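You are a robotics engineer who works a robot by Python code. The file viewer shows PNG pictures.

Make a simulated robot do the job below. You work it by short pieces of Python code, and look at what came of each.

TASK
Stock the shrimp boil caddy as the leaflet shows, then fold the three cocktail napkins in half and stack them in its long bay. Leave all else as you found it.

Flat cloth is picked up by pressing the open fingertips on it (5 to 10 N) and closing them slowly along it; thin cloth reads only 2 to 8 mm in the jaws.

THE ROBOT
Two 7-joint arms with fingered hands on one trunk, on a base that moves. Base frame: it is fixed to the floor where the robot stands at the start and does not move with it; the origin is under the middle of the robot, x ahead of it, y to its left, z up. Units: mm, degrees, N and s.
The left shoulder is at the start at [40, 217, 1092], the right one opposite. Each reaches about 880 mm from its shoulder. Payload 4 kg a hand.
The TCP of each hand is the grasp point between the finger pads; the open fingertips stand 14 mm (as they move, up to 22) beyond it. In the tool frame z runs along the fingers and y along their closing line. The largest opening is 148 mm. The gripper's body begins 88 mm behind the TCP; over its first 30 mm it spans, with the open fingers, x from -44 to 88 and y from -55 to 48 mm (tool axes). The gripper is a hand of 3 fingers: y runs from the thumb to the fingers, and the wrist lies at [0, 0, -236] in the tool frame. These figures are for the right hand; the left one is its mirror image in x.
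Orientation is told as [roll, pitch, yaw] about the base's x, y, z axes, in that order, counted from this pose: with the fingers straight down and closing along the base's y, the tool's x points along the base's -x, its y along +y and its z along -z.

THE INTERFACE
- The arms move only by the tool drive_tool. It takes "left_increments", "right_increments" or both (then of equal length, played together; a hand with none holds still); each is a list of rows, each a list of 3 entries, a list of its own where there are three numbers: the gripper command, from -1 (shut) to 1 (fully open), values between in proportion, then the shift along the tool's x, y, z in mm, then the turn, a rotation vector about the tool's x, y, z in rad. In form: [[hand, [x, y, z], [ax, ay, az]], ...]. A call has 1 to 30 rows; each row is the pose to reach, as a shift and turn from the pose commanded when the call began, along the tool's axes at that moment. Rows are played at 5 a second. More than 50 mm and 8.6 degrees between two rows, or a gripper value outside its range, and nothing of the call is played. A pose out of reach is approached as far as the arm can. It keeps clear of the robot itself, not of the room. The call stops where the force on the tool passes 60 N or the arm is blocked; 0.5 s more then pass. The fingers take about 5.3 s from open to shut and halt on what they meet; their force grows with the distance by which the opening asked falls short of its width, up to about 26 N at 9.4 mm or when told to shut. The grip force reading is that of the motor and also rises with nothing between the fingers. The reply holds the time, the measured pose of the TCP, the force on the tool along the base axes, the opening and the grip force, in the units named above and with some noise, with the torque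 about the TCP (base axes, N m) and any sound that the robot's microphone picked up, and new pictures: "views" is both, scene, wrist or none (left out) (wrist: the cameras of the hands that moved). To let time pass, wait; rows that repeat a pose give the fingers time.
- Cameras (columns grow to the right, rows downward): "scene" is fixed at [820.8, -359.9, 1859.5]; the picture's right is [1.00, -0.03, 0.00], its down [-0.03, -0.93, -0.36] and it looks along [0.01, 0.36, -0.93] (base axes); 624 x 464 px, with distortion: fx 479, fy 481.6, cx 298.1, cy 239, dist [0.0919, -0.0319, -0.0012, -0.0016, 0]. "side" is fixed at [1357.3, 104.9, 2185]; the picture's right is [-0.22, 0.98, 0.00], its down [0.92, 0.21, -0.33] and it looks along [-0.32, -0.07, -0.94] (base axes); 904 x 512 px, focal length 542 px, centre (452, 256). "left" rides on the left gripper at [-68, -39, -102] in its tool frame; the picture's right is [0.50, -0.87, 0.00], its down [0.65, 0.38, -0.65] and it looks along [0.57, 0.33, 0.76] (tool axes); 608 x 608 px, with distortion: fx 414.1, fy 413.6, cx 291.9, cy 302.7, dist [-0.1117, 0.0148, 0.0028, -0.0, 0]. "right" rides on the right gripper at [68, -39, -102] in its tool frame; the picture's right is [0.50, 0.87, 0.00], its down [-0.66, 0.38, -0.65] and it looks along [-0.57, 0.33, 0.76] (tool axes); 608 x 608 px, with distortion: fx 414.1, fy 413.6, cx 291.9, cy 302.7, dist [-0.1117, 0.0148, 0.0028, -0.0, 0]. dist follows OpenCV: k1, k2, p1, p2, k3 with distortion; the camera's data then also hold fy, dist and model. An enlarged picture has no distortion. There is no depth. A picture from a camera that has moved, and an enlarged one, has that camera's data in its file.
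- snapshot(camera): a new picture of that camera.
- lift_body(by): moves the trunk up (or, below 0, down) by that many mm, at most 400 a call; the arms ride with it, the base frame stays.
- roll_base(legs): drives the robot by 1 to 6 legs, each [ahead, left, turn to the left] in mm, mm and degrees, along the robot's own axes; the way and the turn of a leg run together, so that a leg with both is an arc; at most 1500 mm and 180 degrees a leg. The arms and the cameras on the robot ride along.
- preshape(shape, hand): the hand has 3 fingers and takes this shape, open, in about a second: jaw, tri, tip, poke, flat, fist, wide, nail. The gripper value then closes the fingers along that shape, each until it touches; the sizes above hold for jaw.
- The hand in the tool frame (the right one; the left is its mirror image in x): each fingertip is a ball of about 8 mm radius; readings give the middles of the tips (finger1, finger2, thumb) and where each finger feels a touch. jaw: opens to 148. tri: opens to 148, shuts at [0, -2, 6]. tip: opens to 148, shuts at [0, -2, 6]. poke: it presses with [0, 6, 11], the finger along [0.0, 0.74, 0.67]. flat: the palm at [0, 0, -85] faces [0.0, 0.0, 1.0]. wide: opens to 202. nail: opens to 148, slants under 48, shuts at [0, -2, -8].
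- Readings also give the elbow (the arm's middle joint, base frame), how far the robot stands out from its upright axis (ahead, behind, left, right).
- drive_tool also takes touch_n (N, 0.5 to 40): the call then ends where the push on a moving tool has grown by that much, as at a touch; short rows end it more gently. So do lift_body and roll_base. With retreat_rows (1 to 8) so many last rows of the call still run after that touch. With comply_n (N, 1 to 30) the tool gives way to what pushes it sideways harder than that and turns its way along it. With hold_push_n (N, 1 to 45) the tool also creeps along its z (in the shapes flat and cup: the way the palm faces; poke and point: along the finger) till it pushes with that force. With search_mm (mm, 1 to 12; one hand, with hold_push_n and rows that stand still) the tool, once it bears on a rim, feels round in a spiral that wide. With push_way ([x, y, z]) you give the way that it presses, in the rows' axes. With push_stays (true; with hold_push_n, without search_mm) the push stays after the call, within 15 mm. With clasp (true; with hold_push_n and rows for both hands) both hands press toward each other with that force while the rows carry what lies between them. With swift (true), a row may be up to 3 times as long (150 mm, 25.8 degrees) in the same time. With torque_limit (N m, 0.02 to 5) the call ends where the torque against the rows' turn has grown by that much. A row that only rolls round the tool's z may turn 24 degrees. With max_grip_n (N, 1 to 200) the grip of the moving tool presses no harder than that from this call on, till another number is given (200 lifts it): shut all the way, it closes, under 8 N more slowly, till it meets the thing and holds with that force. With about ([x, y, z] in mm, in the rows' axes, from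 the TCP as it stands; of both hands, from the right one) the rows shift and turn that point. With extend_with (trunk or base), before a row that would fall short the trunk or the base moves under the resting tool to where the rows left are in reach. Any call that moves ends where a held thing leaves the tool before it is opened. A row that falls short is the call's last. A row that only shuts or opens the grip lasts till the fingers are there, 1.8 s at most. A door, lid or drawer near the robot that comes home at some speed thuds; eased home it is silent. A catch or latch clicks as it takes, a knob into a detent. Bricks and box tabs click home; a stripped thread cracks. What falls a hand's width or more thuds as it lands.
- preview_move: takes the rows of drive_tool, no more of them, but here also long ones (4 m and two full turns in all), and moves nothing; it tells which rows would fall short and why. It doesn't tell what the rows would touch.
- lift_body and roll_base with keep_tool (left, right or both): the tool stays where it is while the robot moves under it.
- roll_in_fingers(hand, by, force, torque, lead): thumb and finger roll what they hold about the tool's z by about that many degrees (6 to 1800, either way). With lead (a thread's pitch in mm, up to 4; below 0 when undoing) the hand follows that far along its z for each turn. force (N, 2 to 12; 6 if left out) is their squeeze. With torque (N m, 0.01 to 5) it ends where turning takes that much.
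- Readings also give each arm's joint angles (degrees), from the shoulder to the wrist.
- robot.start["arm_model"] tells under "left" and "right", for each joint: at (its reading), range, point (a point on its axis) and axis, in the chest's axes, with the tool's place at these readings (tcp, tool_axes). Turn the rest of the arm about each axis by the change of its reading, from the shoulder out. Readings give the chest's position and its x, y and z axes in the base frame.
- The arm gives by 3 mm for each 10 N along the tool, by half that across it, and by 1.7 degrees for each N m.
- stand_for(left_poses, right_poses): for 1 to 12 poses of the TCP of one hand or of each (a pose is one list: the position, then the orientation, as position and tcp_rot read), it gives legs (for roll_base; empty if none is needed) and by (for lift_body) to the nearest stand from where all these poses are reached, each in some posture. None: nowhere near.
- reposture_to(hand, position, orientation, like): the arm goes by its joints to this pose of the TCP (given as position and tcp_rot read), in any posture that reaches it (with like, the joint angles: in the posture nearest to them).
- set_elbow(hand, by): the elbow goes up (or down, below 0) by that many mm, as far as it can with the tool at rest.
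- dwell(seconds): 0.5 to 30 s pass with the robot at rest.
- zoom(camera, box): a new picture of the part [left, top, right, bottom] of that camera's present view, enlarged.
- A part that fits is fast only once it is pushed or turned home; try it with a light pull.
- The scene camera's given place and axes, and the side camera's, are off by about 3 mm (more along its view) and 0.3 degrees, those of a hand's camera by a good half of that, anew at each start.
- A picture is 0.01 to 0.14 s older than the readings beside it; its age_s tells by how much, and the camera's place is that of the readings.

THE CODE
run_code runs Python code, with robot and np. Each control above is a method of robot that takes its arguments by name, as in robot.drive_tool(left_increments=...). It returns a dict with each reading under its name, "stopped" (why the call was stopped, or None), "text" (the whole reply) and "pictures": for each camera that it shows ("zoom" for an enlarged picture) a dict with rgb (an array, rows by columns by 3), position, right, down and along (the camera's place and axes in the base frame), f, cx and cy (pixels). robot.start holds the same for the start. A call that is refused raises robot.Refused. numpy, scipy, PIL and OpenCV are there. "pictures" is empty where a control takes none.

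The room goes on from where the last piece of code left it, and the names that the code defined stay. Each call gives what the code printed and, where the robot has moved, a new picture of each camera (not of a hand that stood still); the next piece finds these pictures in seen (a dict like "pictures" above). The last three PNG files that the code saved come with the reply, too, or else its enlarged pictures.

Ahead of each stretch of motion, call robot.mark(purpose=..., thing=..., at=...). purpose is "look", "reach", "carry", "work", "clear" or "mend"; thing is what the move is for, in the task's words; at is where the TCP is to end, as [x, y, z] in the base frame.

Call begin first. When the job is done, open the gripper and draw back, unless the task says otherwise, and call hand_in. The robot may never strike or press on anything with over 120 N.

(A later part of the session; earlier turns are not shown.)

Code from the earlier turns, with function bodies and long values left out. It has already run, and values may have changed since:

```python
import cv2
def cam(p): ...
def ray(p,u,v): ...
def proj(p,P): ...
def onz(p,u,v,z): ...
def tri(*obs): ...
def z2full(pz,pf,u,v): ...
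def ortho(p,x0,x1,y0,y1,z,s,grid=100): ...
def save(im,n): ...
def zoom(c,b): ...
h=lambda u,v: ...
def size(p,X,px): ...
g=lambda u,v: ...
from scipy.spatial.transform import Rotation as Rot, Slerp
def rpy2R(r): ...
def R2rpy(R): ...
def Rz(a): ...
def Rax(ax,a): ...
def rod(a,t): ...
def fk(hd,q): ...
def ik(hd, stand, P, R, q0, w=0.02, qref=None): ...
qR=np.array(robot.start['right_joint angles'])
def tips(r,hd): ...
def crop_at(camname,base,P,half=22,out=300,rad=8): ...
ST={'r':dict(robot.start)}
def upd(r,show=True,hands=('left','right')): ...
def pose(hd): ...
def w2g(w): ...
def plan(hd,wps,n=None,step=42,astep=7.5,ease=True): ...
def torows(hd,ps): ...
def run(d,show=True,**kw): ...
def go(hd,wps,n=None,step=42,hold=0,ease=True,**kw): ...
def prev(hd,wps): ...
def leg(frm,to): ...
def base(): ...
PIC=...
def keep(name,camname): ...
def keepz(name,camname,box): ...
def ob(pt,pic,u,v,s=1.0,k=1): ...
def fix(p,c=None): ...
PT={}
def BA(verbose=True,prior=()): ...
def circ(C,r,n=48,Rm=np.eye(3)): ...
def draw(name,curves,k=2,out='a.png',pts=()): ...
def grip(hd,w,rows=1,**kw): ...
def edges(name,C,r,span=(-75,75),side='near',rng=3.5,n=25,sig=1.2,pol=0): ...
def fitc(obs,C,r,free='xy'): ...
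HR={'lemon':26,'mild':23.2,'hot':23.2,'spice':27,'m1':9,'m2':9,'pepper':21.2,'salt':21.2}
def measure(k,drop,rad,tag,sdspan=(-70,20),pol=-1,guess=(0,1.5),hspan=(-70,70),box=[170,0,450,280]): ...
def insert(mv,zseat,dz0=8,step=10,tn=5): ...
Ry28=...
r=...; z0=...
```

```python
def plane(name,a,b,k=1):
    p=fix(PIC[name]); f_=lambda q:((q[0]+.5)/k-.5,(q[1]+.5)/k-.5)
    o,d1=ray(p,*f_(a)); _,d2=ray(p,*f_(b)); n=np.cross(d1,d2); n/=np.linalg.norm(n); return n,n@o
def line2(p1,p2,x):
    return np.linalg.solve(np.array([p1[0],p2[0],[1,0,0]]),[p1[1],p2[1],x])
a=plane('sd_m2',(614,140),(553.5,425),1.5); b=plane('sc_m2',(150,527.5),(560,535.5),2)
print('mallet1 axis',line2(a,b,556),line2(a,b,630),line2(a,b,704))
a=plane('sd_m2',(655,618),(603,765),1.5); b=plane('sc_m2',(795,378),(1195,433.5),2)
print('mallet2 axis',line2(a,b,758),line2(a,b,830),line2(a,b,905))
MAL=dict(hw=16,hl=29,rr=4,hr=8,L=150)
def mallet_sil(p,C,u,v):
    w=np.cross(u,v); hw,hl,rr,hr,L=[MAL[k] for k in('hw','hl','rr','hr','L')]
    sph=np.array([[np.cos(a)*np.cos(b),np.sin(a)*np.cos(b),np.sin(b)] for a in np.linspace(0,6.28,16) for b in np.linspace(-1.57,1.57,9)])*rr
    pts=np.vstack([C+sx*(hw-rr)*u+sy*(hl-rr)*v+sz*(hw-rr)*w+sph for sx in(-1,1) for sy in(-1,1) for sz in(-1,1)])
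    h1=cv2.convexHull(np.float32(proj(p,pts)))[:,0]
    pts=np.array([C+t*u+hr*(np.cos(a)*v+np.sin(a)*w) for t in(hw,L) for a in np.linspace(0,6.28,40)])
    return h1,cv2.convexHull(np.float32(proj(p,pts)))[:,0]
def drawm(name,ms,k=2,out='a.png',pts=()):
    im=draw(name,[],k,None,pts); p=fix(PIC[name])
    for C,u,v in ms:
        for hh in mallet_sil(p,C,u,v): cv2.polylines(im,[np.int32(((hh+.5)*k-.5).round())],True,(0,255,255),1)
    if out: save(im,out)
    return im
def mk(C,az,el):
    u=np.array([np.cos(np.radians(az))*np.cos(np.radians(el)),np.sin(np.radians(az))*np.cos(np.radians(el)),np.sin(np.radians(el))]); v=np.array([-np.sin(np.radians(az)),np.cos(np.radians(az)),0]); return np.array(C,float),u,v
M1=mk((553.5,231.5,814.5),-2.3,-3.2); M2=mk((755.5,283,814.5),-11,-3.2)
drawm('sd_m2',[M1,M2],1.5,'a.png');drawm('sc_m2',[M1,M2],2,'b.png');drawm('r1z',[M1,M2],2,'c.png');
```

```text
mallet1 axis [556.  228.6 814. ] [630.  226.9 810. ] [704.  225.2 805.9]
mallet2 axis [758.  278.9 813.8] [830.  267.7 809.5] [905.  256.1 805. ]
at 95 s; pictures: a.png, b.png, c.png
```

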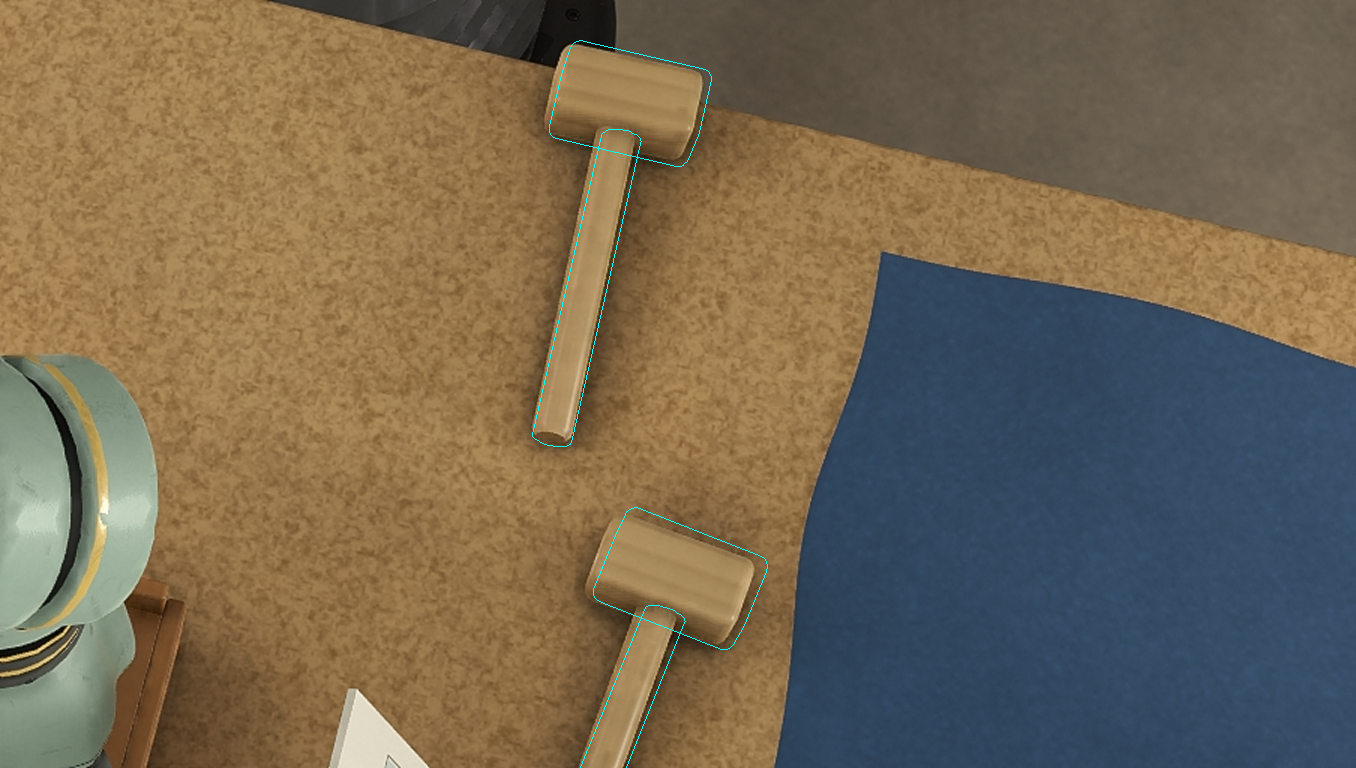

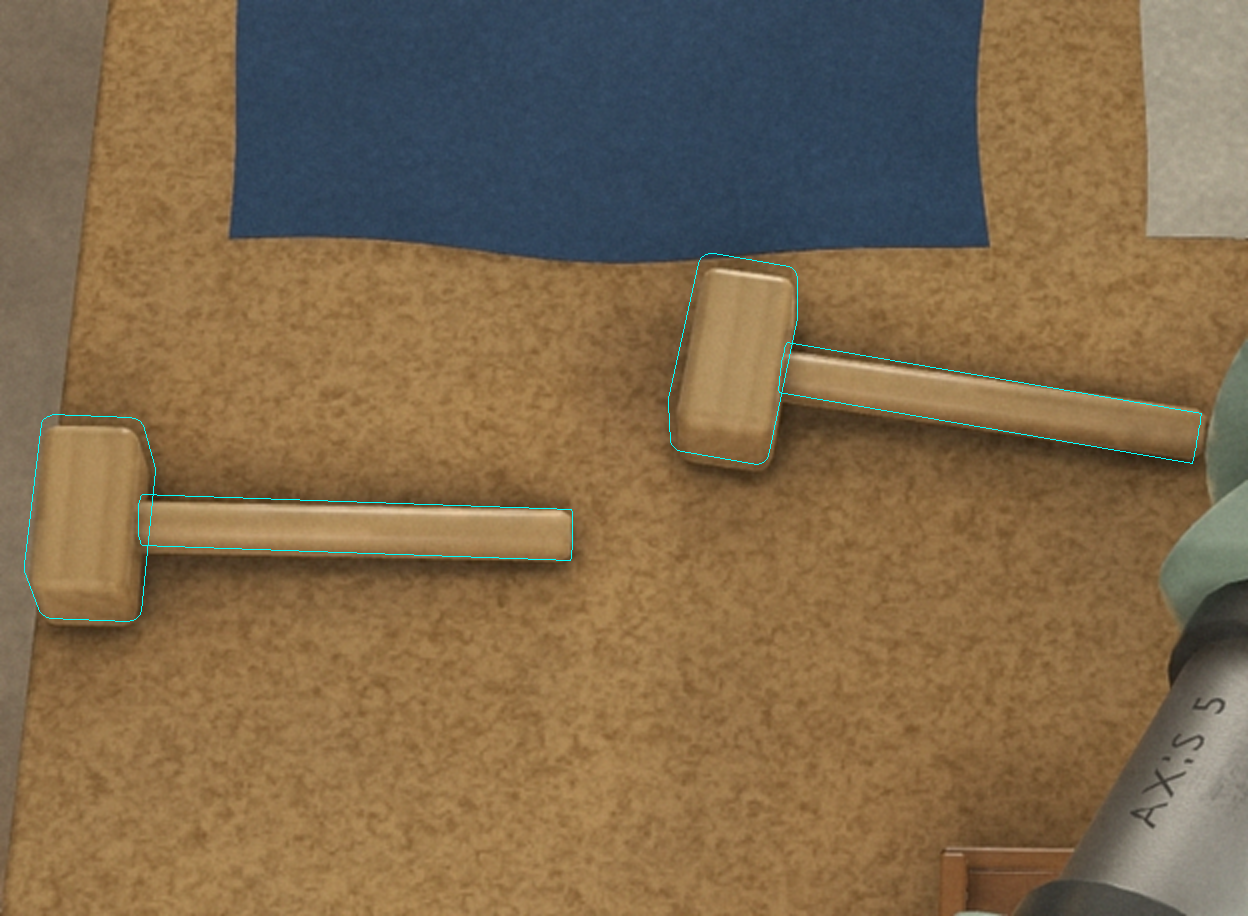

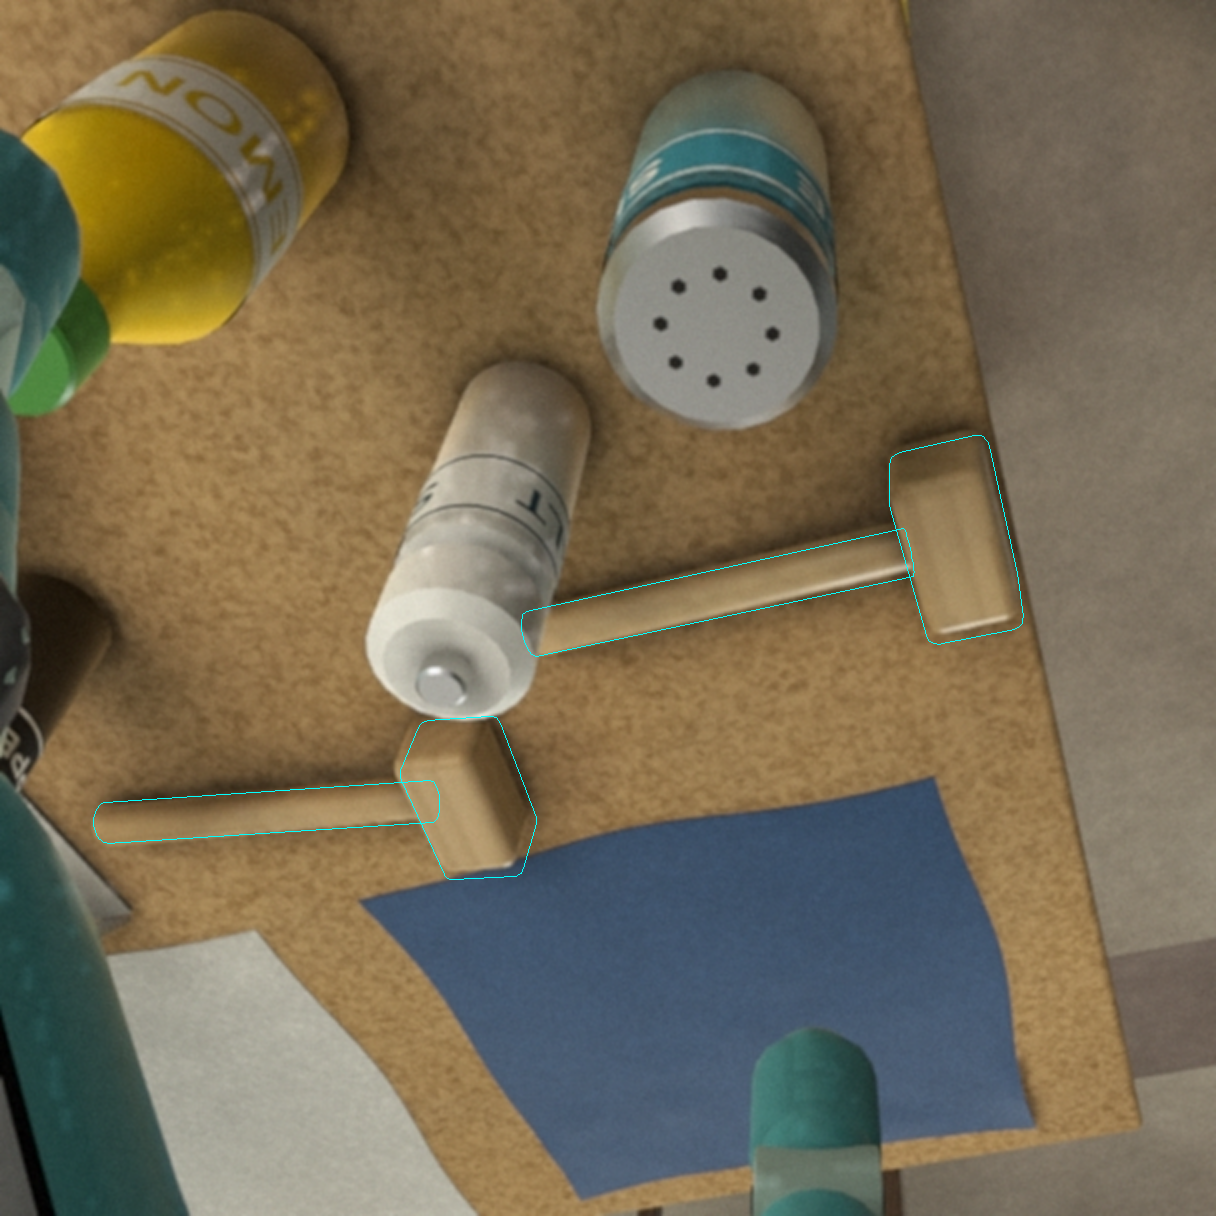

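```python
MAL=dict(hw=15,hl=28,rr=5,hr=7.8,L=150)
M1=mk((553,228.7,814),-1.3,-3.1); M2=mk((756.3,279.2,813.9),-8.8,-3.3)
def stand(): s=ST['r']; b=base(); return (b[0],b[1],b[2],s['chest position'][2])
def qnow(hd): return np.array(ST['r'][hd+'_joint angles'])
def track(hd,poses,stnd=None,q=None,every=3):
    stnd=stnd or stand(); q=qnow(hd) if q is None else q
    for i,(P,Rm) in enumerate(poses):
        q,e,pts=ik(hd,stnd,P,Rm,q,w=0.05)
        if i%every==0 or i==len(poses)-1 or e>2: print('  ',i,np.round(P),q.round(0),round(e,1),'elbow',pts[3].round(0))
    return q
def interp(a,b,n):
    sl=Slerp([0,1],Rot.from_matrix([a[1],b[1]])); return [(np.array(a[0])*(1-t)+np.array(b[0])*t,sl(t).as_matrix()) for t in np.arange(1,n+1)/n]
def horiz(phi,xup):
    z=np.array([np.cos(np.radians(phi)),np.sin(np.radians(phi)),0]); x=np.array([0,0,1. if xup else -1.]); return np.stack([x,np.cross(z,x),z],1)
for yaw,xup in ((-1.3,True),(178.7,False)):
    print('yaw',yaw)
    G=(np.array([621,227,815.5]),rpy2R([0,0,yaw])); U=(np.array([600,260,900.]),G[1])
    q=track('left',interp(pose('left'),U,10)+interp(U,G,2),every=6)
    for phi in (0,):
        print(' phi',phi,np.degrees(Rot.from_matrix(G[1].T@horiz(phi,xup)).as_rotvec()))
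        mid=(np.array([600,300,940.]),rpy2R([0,0,yaw+90]))
        track('left',interp(G,U,2)+interp(U,mid,6)+interp(mid,(np.array([620,330,940.]),horiz(phi,xup)),10),q=q)
```

```text
yaw -1.3
   0 [ 194.  563. 1076.] [ 100.   37.  -86.   90. -125.  124.  -86.] 0.0 elbow [ -60.  462. 1259.]
   6 [465. 361. 959.] [  87.   -4.  -88.   86. -129.  112.  -86.] 0.0 elbow [ 194.  430. 1186.]
   8 [555. 294. 920.] [  83.  -20.  -90.   70. -132.  108.  -98.] 7.0 elbow [ 276.  366. 1159.]
   9 [600. 260. 900.] [  79.  -20.  -90.   73. -133.  102. -100.] 48.6 elbow [ 275.  362. 1138.]
   10 [610. 244. 858.] [  72.  -20.  -90.   74. -140.  101.  -99.] 60.8 elbow [ 271.  352. 1097.]
   11 [621. 227. 816.] [  64.  -20.  -90.   73. -147.   99.  -99.] 73.3 elbow [ 265.  338. 1057.]
 phi 0 [-126.6    1.4  126.6]
   0 [610. 244. 858.] [  72.  -20.  -90.   74. -140.  101.  -99.] 60.8 elbow [ 271.  352. 1096.]
   1 [600. 260. 900.] [  79.  -20.  -90.   73. -133.  102. -100.] 48.6 elbow [ 275.  362. 1138.]
   2 [600. 267. 907.] [  80.  -20.  -90.   72. -132.  102.  -85.] 47.0 elbow [ 275.  364. 1145.]
   3 [600. 273. 913.] [  81.  -20.  -90.   72. -131.  102.  -71.] 45.4 elbow [ 275.  365. 1152.]
   4 [600. 280. 920.] [  83.  -20.  -90.   71. -130.  102.  -57.] 44.0 elbow [ 276.  366. 1159.]
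   5 [600. 287. 927.] [  84.  -20.  -90.   70. -128.  102.  -43.] 42.6 elbow [ 276.  366. 1165.]
   6 [600. 293. 933.] [  85.  -20.  -90.   69. -127.  103.  -29.] 41.3 elbow [ 276.  367. 1172.]
   7 [600. 300. 940.] [  86.  -20.  -90.   68. -126.  103.  -15.] 40.2 elbow [ 276.  367. 1178.]
   8 [602. 303. 940.] [  86.  -20.  -90.   63. -118.   95.  -10.] 14.8 elbow [ 276.  367. 1176.]
   9 [604. 306. 940.] [  81.  -17.  -85.   63. -118.   90.   -4.] 0.0 elbow [ 264.  376. 1153.]
   12 [610. 315. 940.] [  62.   -4.  -69.   81. -124.   71.   19.] 0.0 elbow [ 180.  395. 1039.]
   15 [616. 324. 940.] [  37.   -2.  -54.   90. -131.   50.   35.] 0.0 elbow [132. 317. 921.]
   17 [620. 330. 940.] [  21.   -7.  -46.   90. -129.   33.   37.] 0.0 elbow [133. 229. 873.]
yaw 178.7
   0 [ 194.  563. 1076.] [  99.   37.  -84.   90. -128.  127.  -70.] 0.0 elbow [ -59.  463. 1251.]
   6 [465. 361. 959.] [  76.   -6.  -73.   86. -157.  136.   23.] 0.0 elbow [ 201.  416. 1121.]
   8 [555. 294. 920.] [  82.  -20.  -89.   70. -133.  109.   63.] 6.9 elbow [ 276.  365. 1156.]
   9 [600. 260. 900.] [  79.  -20.  -90.   73. -133.  102.   80.] 48.6 elbow [ 275.  362. 1138.]
   10 [610. 244. 858.] [  72.  -20.  -90.   74. -140.  101.   81.] 60.8 elbow [ 271.  352. 1097.]
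   11 [621. 227. 816.] [  64.  -20.  -90.   73. -147.   99.   81.] 73.3 elbow [ 265.  338. 1057.]
 phi 0 [126.6  -1.4 126.6]
   0 [610. 244. 858.] [  72.  -20.  -90.   74. -140.  101.   81.] 60.8 elbow [ 271.  352. 1096.]
   1 [600. 260. 900.] [  79.  -20.  -90.   73. -133.  102.   80.] 48.6 elbow [ 275.  362. 1138.]
   2 [600. 267. 907.] [  80.  -20.  -90.   72. -132.  102.   95.] 47.0 elbow [ 275.  364. 1145.]
   3 [600. 273. 913.] [  81.  -20.  -90.   72. -131.  102.  109.] 45.5 elbow [ 275.  365. 1152.]
   4 [600. 280. 920.] [  83.  -20.  -90.   71. -130.  102.  123.] 44.0 elbow [ 276.  366. 1159.]
   5 [600. 287. 927.] [  84.  -20.  -90.   70. -128.  102.  137.] 42.7 elbow [ 276.  366. 1165.]
   6 [600. 293. 933.] [  85.  -20.  -90.   69. -127.  103.  151.] 41.4 elbow [ 276.  367. 1172.]
   7 [600. 300. 940.] [  86.  -20.  -90.   68. -126.  103.  165.] 40.2 elbow [ 276.  367. 1178.]
   8 [602. 303. 940.] [  84.  -20.  -88.   63. -121.   97.  169.] 15.0 elbow [ 276.  367. 1170.]
   9 [604. 306. 940.] [  74.  -19.  -73.   63. -136.  103.  169.] 0.1 elbow [ 267.  364. 1116.]
   12 [610. 315. 940.] [  43.  -18.  -37.   79. -161.  105.  169.] 9.8 elbow [226. 302. 969.]
   13 [612. 318. 940.] [  35.  -20.  -29.   82. -161.  101.  169.] 15.6 elbow [221. 266. 939.]
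   14 [614. 321. 940.] [  27.  -20.  -23.   86. -158.   95.  169.] 26.1 elbow [208. 232. 912.]
   15 [616. 324. 940.] [  22.  -20.  -20.   84. -147.   84.  169.] 39.3 elbow [197. 206. 896.]
   16 [618. 327. 940.] [  17.  -20.  -20.   82. -133.   70.  169.] 46.9 elbow [188. 181. 884.]
   17 [620. 330. 940.] [  13.  -20.  -23.   79. -117.   53.  169.] 46.2 elbow [181. 158. 876.]
at 95 s; pictures: none, as the robot has not moved
```

```python
Sm=(226,130,5,1199)
Rc=Rz(Sm[2]-base()[2]); Pl,Rl=pose('left'); Pl2=Rc@(Pl-[*base()[:2],0])+[Sm[0],Sm[1],0]; print('left rides to',Pl2)
Pr,Rr=pose('right'); print('right would ride to',Rc@(Pr-[*base()[:2],0])+[Sm[0],Sm[1],0])
for gp,yaw in (((828,268,815.5),-8.8),):
    G=(np.array(gp),rpy2R([0,0,yaw])); U=(np.array([gp[0]-15,gp[1]+5,880.]),G[1])
    q=track('left',interp((Pl2,Rc@Rl),U,6)+interp(U,G,2),stnd=Sm,every=4)
    for phi,HP in ((-45,(660,170,935.)),(-65,(660,150,935.))):
        print(' phi',phi,np.degrees(Rot.from_matrix(G[1].T@horiz(phi,True)).magnitude()))
        track('left',interp(G,U,1)+interp(U,(np.array(HP),horiz(phi,True)),18),stnd=Sm,q=q)
for nm,P,yaw in [('wait',(700,-10,1080),28),('ho',(660,170,1016),45),('ho',(660,150,1016),25),('ho up',(660,150,1080),25),('m1',(859,43,1015),-2.6),('m1',(859,43,962),-2.6)]:
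    q,e,pts=ik('right',Sm,P,rpy2R([0,0,yaw]),qR); print(yaw,nm,q.round(0),round(e,1),pts[3].round(0))
```

```text
left rides to [ 741.5  439.  1095.1]
right would ride to [ 568.5 -500.9  924.9]
   0 [ 753.  411. 1059.] [  99.   37.  -87.   84. -126.  123.  -87.] 0.0 elbow [ 530.  573. 1249.]
   4 [801. 301. 916.] [  83.   20.  -87.   71. -131.  108.  -85.] 0.0 elbow [ 585.  477. 1161.]
   7 [828. 268. 816.] [  74.    9.  -87.   51. -132.   97.  -91.] 0.0 elbow [ 592.  409. 1103.]
 phi -45 154.61935724958926
   0 [813. 273. 880.] [  80.   15.  -87.   63. -131.  104.  -87.] 0.0 elbow [ 593.  443. 1140.]
   3 [788. 256. 889.] [  74.   20.  -75.   66. -123.  104.  -75.] 0.0 elbow [ 575.  478. 1110.]
   6 [762. 239. 898.] [  63.   26.  -60.   74. -115.   98.  -57.] 0.0 elbow [ 540.  514. 1060.]
   9 [736. 222. 908.] [  47.   30.  -45.   86. -109.   87.  -36.] 0.0 elbow [485. 535. 995.]
   12 [711. 204. 917.] [  29.   29.  -30.  100. -108.   73.  -13.] 0.0 elbow [411. 528. 927.]
   15 [686. 187. 926.] [  11.   21.  -19.  113. -116.   59.    9.] 0.0 elbow [326. 480. 868.]
   18 [660. 170. 935.] [  -6.    5.  -12.  124. -131.   51.   28.] 0.0 elbow [236. 376. 835.]
 phi -65 141.09130186051235
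   0 [813. 273. 880.] [  80.   15.  -87.   63. -131.  104.  -87.] 0.0 elbow [ 593.  443. 1140.]
   3 [788. 252. 889.] [  76.   17.  -78.   61. -122.  107.  -80.] 0.0 elbow [ 584.  460. 1120.]
   6 [762. 232. 898.] [  68.   22.  -66.   65. -114.  105.  -66.] 0.0 elbow [ 562.  487. 1081.]
   9 [736. 212. 908.] [  56.   26.  -52.   74. -107.   98.  -48.] 0.0 elbow [ 523.  511. 1026.]
   12 [711. 191. 917.] [  40.   27.  -38.   87. -102.   87.  -27.] 0.0 elbow [465. 517. 961.]
   15 [686. 170. 926.] [  23.   24.  -26.  100. -102.   72.   -5.] 0.0 elbow [391. 497. 899.]
   18 [660. 150. 935.] [   6.   15.  -18.  113. -109.   58.   15.] 0.0 elbow [306. 443. 851.]
28 wait [ 104.   39.  -88.  106. -118.  120.   94.] 0.0 [ 591. -264. 1273.]
45 ho [  96.   14.  -88.  102. -120.  112.  101.] 0.0 [ 645. -109. 1240.]
25 ho [  94.   17.  -86.  104. -122.  115.  120.] 0.0 [ 644. -128. 1231.]
25 ho up [ 101.   16.  -84.  101. -118.  120.  116.] 0.0 [ 638. -126. 1275.]
-2.6 m1 [  95.   18.  -91.   58. -123.  114.  100.] 0.0 [ 643. -133. 1233.]
-2.6 m1 [  90.   18.  -91.   59. -125.  109.  104.] 0.0 [ 644. -136. 1200.]
at 95 s; pictures: none, as the robot has not moved
```

```python
P,Rm=pose('right')
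robot.mark(purpose='clear',thing='pepper mill',at=[780,0,1085])
r=go('right',[((P[0],P[1],962),),((P[0]-40,P[1]-3,1020),),((780,0,1085),rpy2R([0,0,25]),62)],step=40)
C2,u2,v2=M2; G2=C2+78*u2+5.3*v2; G2[2]=815.3; RG2=rpy2R([0,0,-8.8])
robot.mark(purpose='reach',thing='mallet',at=G2.round().tolist())
r=upd(robot.roll_base(legs=[leg(base(),Sm)],keep_tool='right'))
r=go('left',[((765,365,1000),None,56),((805,290,915),RG2),(G2+[-3,0,48],)],n=18)
keep('l1','left'); keepz('l1z','left',[100,40,500,440])
drawm('l1z',[M2],2,'a.png',pts=list(tips(ST['r'],'left')));
```

```text
t 97.3 stopped: None base [208.3, -1.1, 69.7] chest z 1199.3
  right [780.1, -0.5, 1084.4] [0.1, -0.2, 25.0] F [0.6, 0.4, 0.3] w 62.1 0.1 q [86, 111, -62, 122, -130, 140, 95]
t 107.2 stopped: None base [232.3, 126.7, 5.7] chest z 1199.3
  left [744.6, 443.1, 1094.8] [-0.1, 0.1, 5.6] F [0.1, 0.4, -0.1] w 147.9 0.0 q [104, 42, -88, 86, -125, 127, -90]
  right [782.5, 1.1, 1084.6] [0.0, -0.2, 25.3] F [0.8, -0.9, 0.4] w 62.1 0.1 q [92, 31, -70, 88, -147, 145, 70]
t 112.1 stopped: None base [232.3, 126.7, 5.7] chest z 1198.4
  left [829.8, 272.6, 864.1] [0.2, 0.2, -8.6] F [0.4, 0.3, 0.3] w 55.7 0.0 q [80, 13, -88, 60, -131, 102, -88]
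at 112 s; pictures: scene, right, left, side, a.png
```

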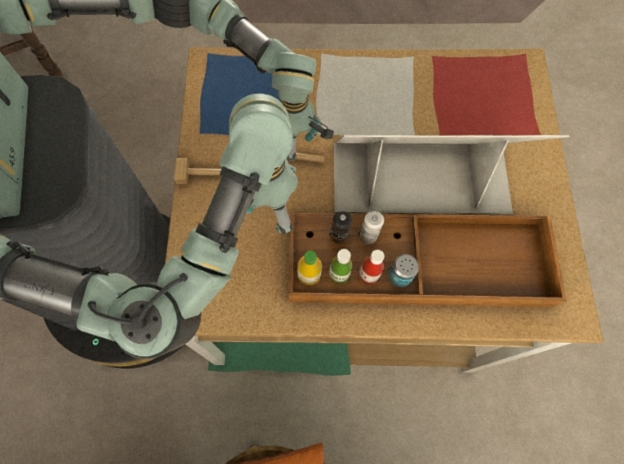

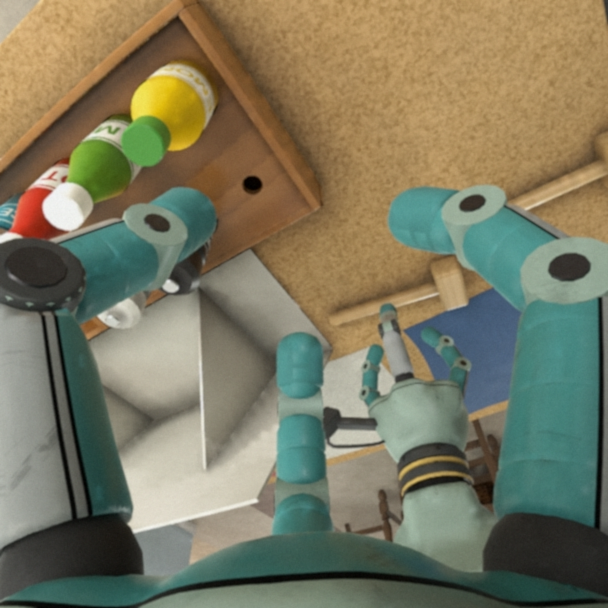

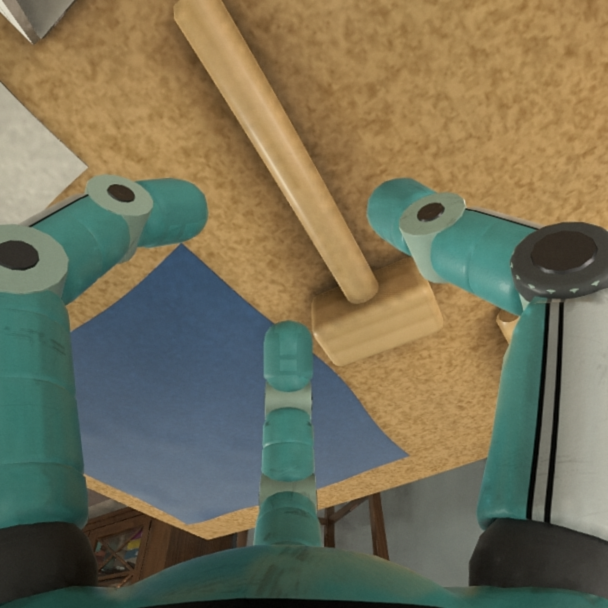

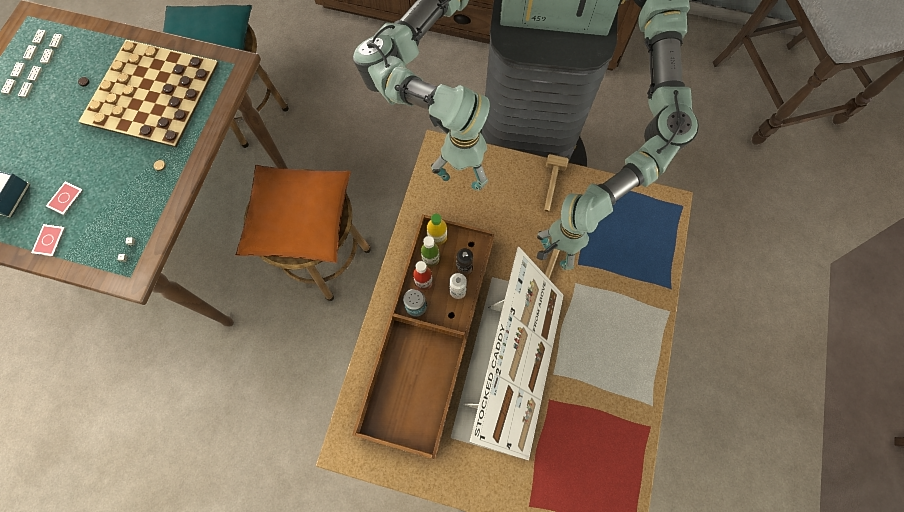

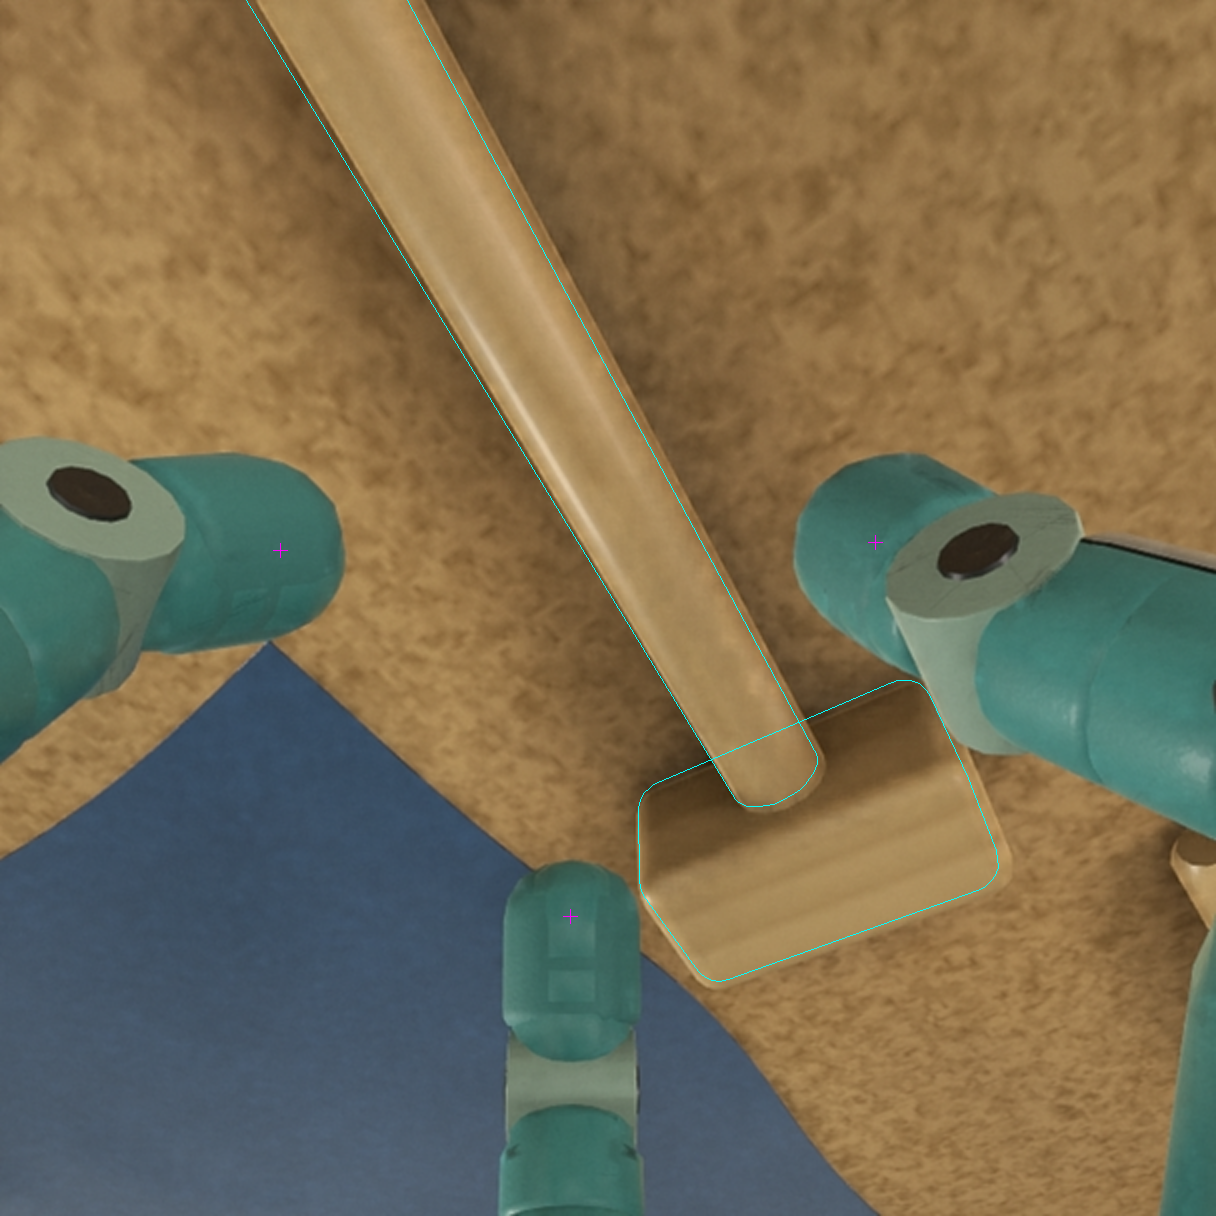

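```python
ob('b2','l1z',269,641,1,2); ob('g1','l1',87,166); ob('b1','l1',408.5,456); ob('b3','l1',187.5,523)
r=go('left',[(G2+[0,-0.6,14],RG2),(G2+[0,-0.6,0],)],step=14,touch_n=5)
r=grip('left',0,2)
keep('l2','left'); drawm('l2',[M2],2,'a.png',pts=list(tips(ST['r'],'left')));
```

```text
t 114.8 stopped: None base [232.3, 126.7, 5.7] chest z 1198.4
  left [834.7, 271.2, 815.5] [-0.3, 0.0, -9.1] F [0.5, 0.6, 0.7] w 55.7 0.0 q [75, 11, -88, 54, -130, 96, -90]
t 118.0 stopped: None base [232.3, 126.7, 5.7] chest z 1198.4
  left [834.9, 271.0, 816.1] [-0.3, -0.1, -9.0] F [0.5, -0.1, 1.4] w 0.0 0.5 q [75, 11, -88, 54, -130, 96, -90]
   left_touch [[-2.3, 3.3, 12.5], None, [0.0, -9.7, -3.6]]
  tips [[-5.0, 2.8, 7.3], [8.4, 4.6, 6.9], [0.0, -11.1, 7.5]]
at 118 s; pictures: scene, left, side, a.png
```

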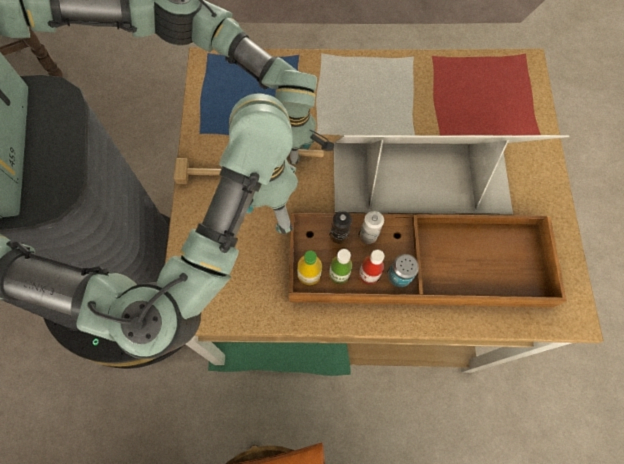

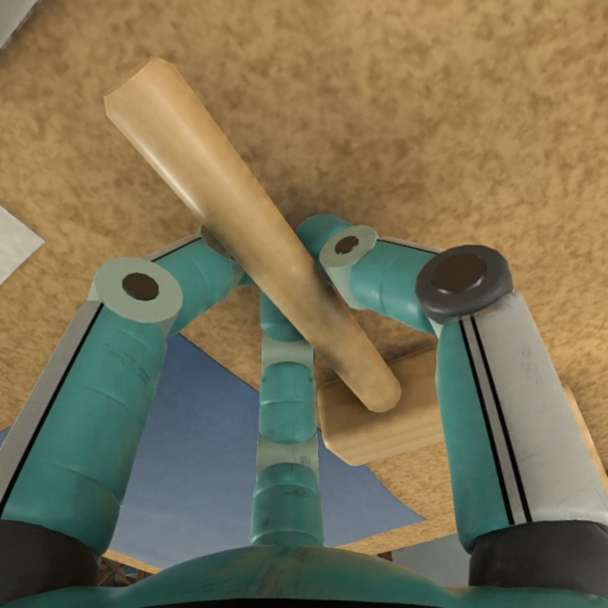

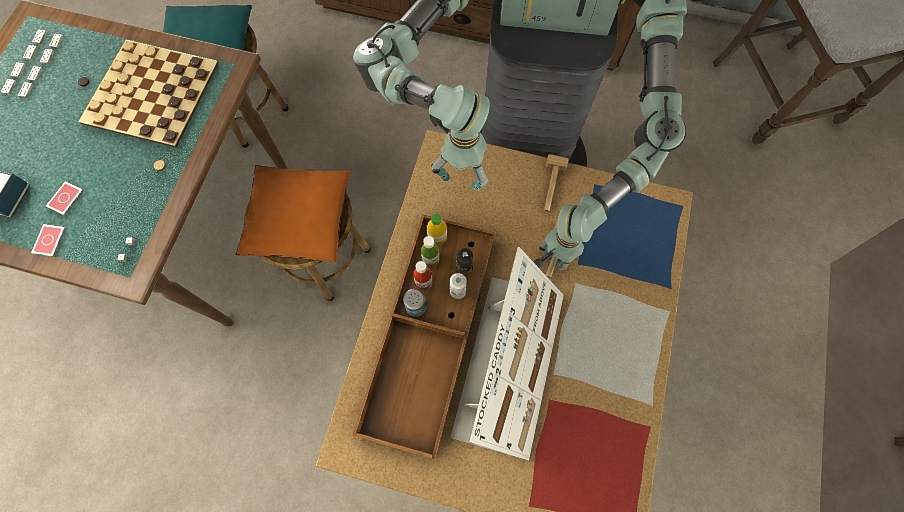

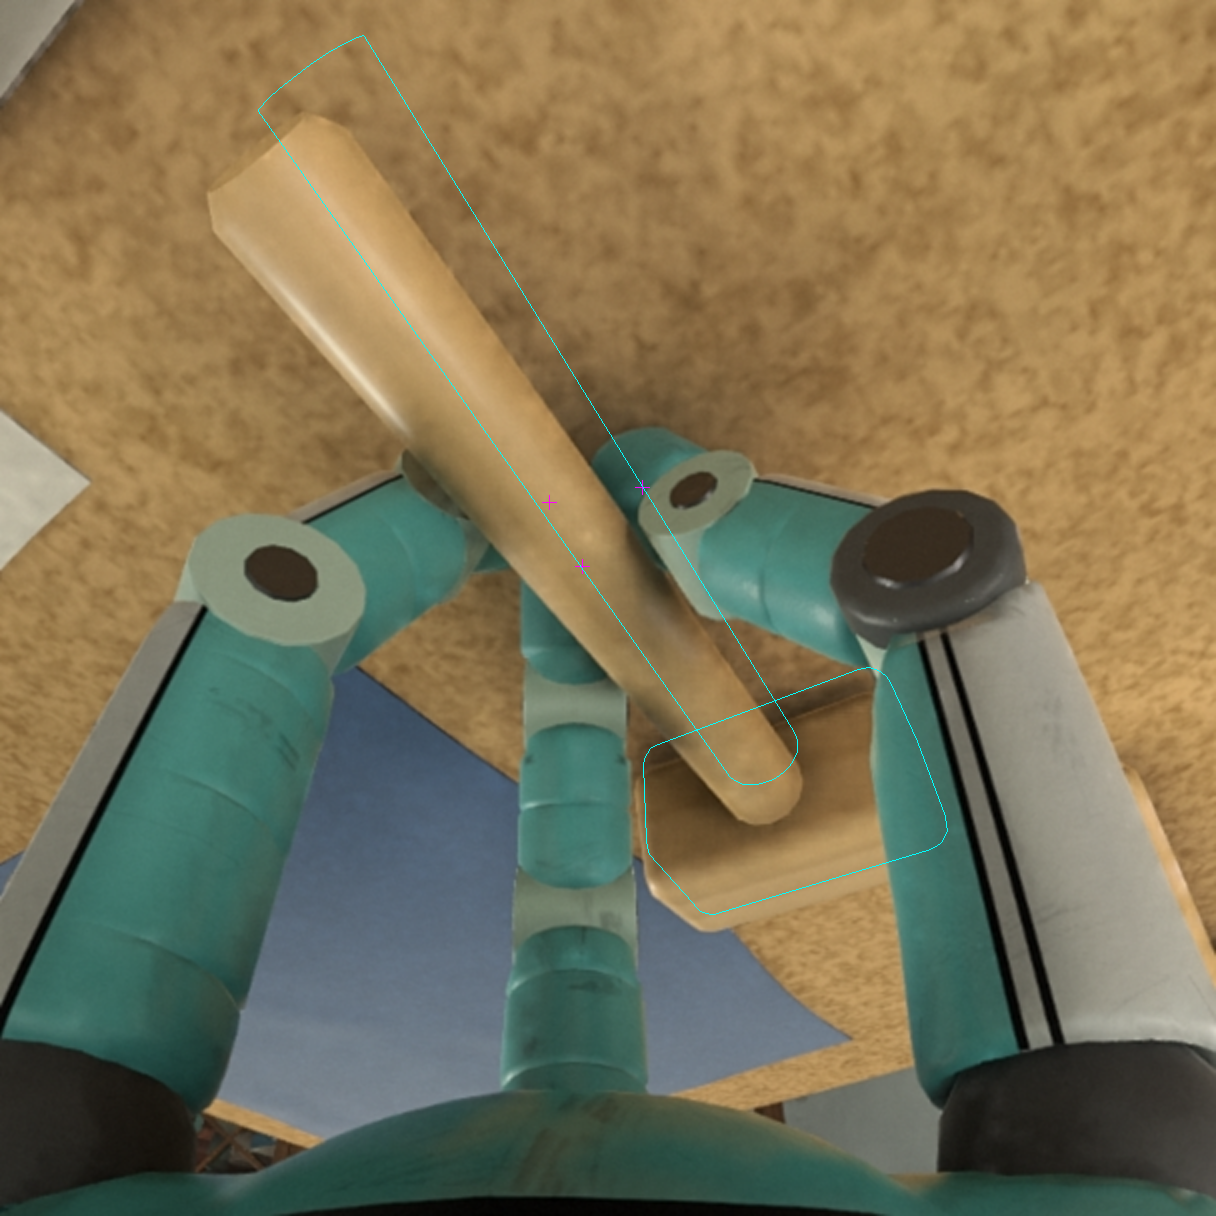

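```python
robot.mark(purpose='mend',thing='mallet',at=G2.round().tolist())
r=grip('left',54,2)
keep('l3','left'); drawm('l3',[M2],2,'a.png',pts=list(tips(ST['r'],'left')));
keepz('r16z','right',[310,230,490,410]); drawm('r16z',[M2],1.5,'b.png',pts=list(tips(ST['r'],'left')));
```

```text
t 119.8 stopped: None base [232.3, 126.7, 5.7] chest z 1198.4
  left [834.5, 271.1, 815.6] [-0.3, -0.1, -9.0] F [0.5, -0.2, 0.2] w 55.9 0.0 q [75, 11, -88, 54, -131, 96, -90]
  tips [[-30.3, 16.7, 6.4], [29.8, 18.2, 6.2], [0.0, -36.0, 5.0]]
at 120 s; pictures: scene, left, side, a.png, b.png
```

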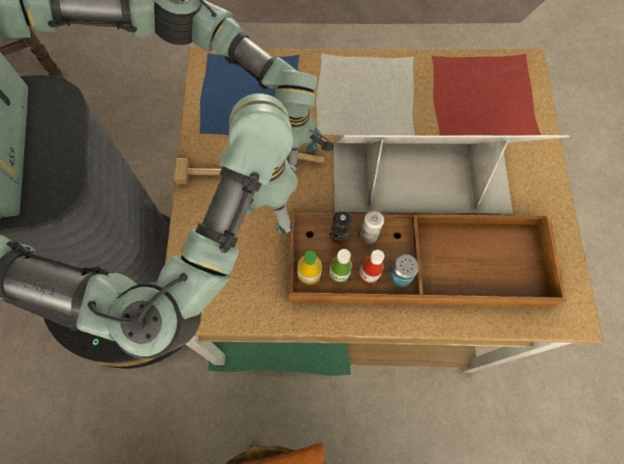

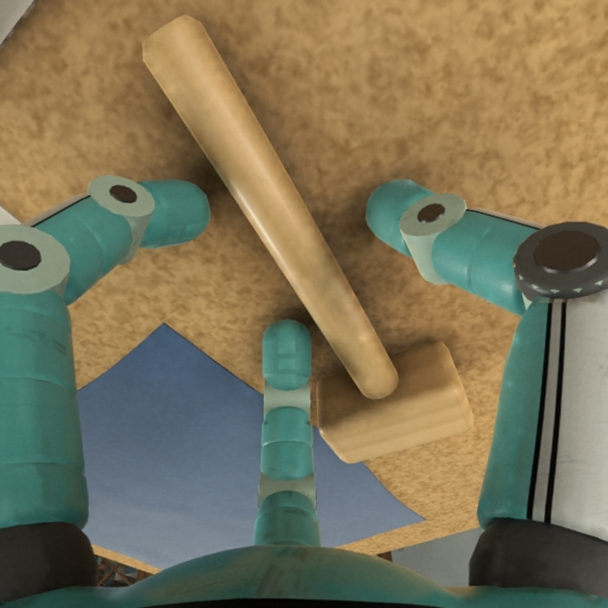

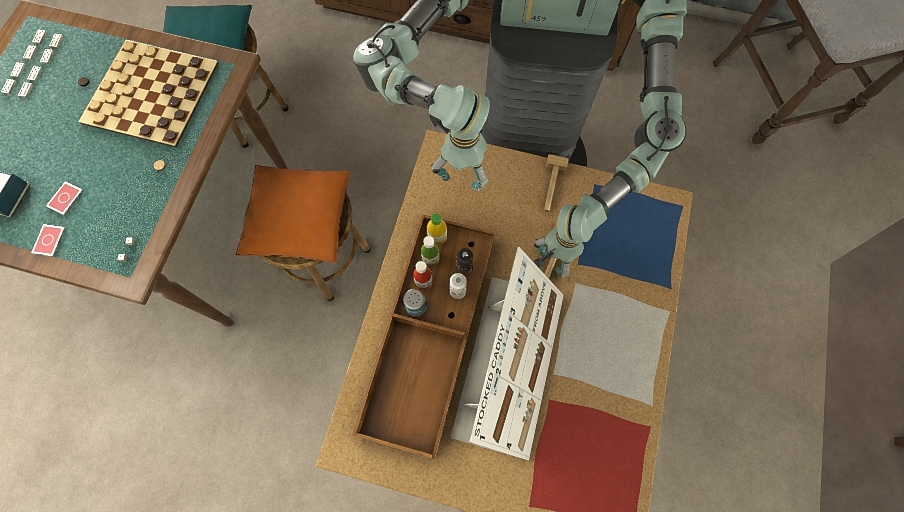

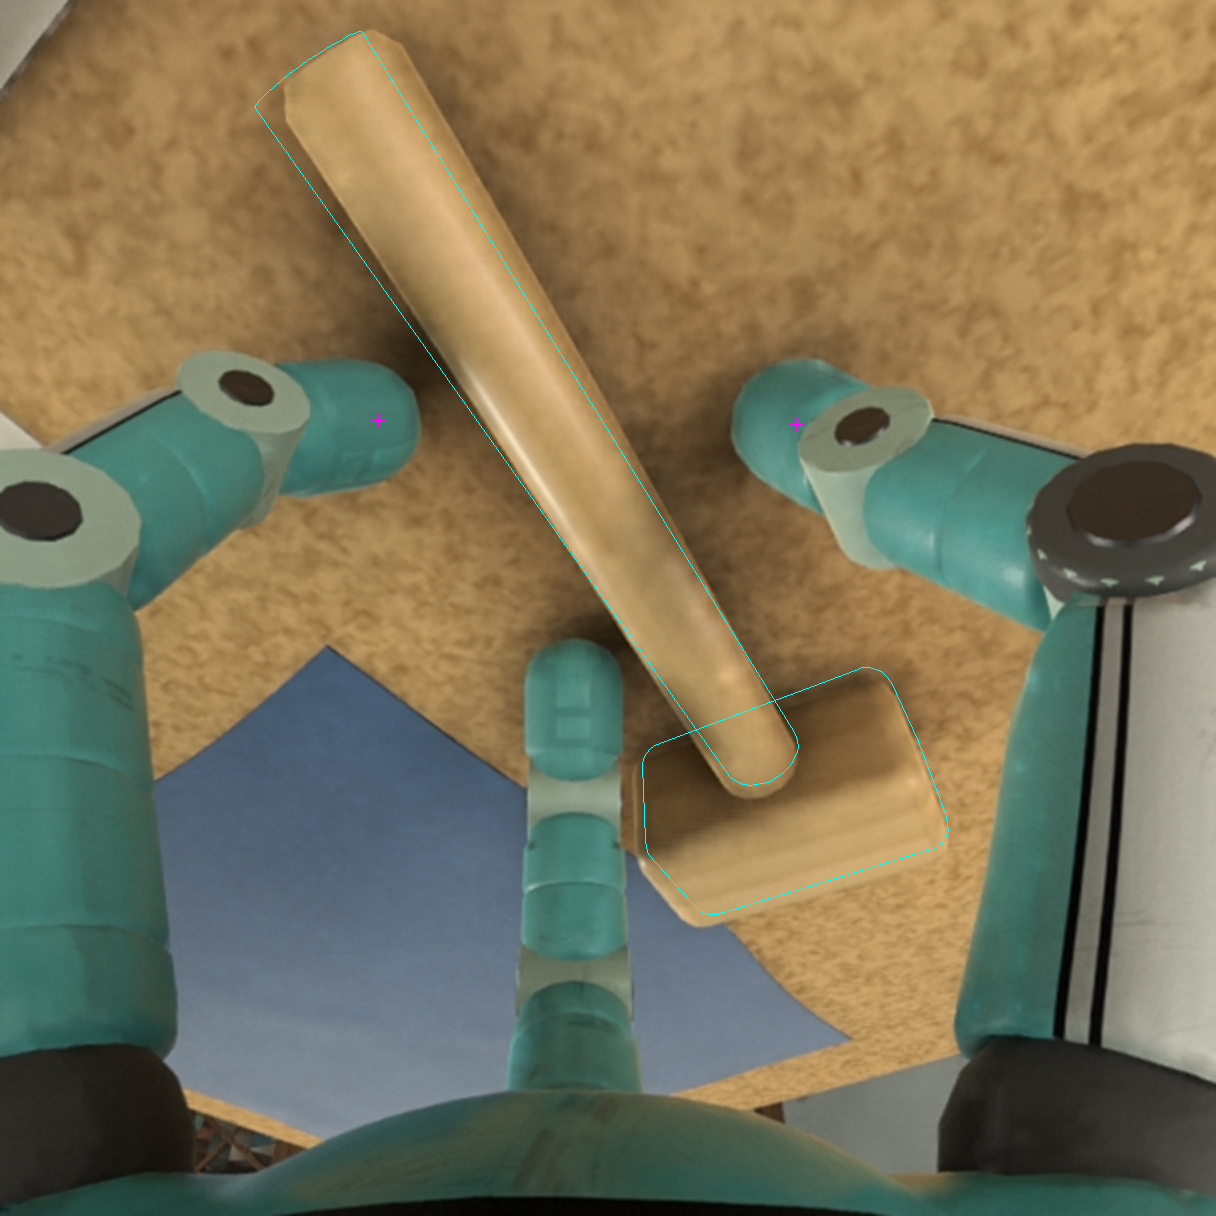

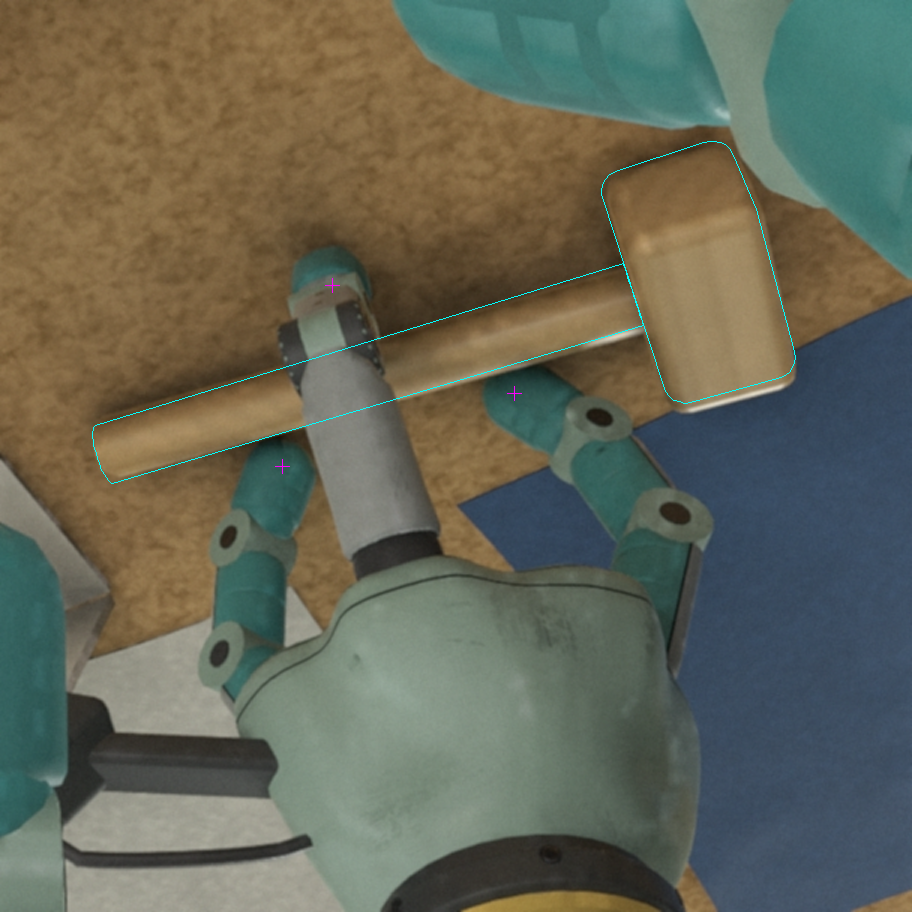

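```python
keepz('l3z','left',[40,260,480,560]); keep('r16','right')
ob('b2','l3',327,645,.7,2); ob('b1','l3',853,1038,.7,2); ob('g1','l2',91,482,.7,2); ob('b1','l2',852,1039,.7,2); ob('b2','r16z',457,504,1,1.5)
ob('b2','r14z',502,451); ob('g1','r14z',409,498); ob('pepper','r14z',286,381)
def add_hole_obs(k,nm,sp=(-85,85)):
    c,_,e=fitc([(nm,edges(nm,PT['H'+k],HR[k],sp,pol=1,rng=2.5))],PT['H'+k],HR[k]); u,v=proj(fix(PIC[nm]),c)[0]; ob('H'+k,nm,u,v,.6); return c,e
for k,nm in (('spice','r4z'),('mild','r4z'),('lemon','r4w'),('m1','r4w'),('salt','r10z'),('m2','r10z'),('m2','r13'),('pepper','r13'),('m1','r15'),('lemon','r6')): print(k,nm,add_hole_obs(k,nm))
BA()
```

```text
spice r4z (array([1052.1,  -57.7,  842.1]), 0.12)
mild r4z (array([920.3, -51.7, 842.1]), 0.06)
lemon r4w (array([854.3, -48.8, 842.1]), 0.08)
m1 r4w (array([858.2,  43.6, 842.1]), 0.1)
salt r10z (array([989.8,  36.4, 842.1]), 0.1)
m2 r10z (array([1056.1,   33.6,  842.1]), 0.05)
m2 r13 (array([1056.5,   34.1,  842.1]), 0.07)
pepper r13 (array([924.4,  39.9, 842.1]), 0.06)
m1 r15 (array([859.3,  43.2, 842.1]), 0.05)
lemon r6 (array([854.4, -48.9, 842.1]), 0.07)
scene [-0.74 -0.59  3.91 -0.14 -0.02 -0.11]
side [ 0.75  0.28  0.15 -0.16 -0.09  0.21]
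right [-2.53 -1.05 -2.21  0.03 -0.04  0.16]
left [ 0.75  1.25  1.64 -0.12  0.02  0.04]
{'Hhot': [986.5, -56.3, 843.3], 'Hlemon': [854.9, -50.1, 843.3], 'Hm1': [858.9, 42.0, 843.4], 'Hm2': [1056.8, 32.9, 843.4], 'Hmild': [920.7, -53.1, 843.4], 'Hpepper': [925.0, 38.8, 843.4], 'Hsalt': [990.8, 35.8, 843.4], 'Hspice': [1052.3, -59.1, 843.3], 'b1': [589.3, 342.1, 800.1], 'b2': [838.4, 331.4, 800.0], 'b3': [602.9, 594.1, 800.1], 'b4': [852.2, 583.3, 800.0], 'g1': [890.4, 333.8, 800.2], 'g3': [912.9, 585.3, 800.1], 'green1': [510.3, -167.4, 107.6], 'green2': [1009.8, -195.5, 106.4], 'hot': [614.1, -50.2, 958.3], 'lemon': [698.3, 47.6, 948.8], 'mild': [686.8, -45.7, 958.3], 'pepper': [859.7, 166.2, 935.2], 'salt': [669.6, 152.1, 935.2], 'spice': [582.9, 103.0, 904.6]}
res ('g1', 'sd_m') [ 2.  -0.9]
at 120 s; pictures: 131_zoom.png
```

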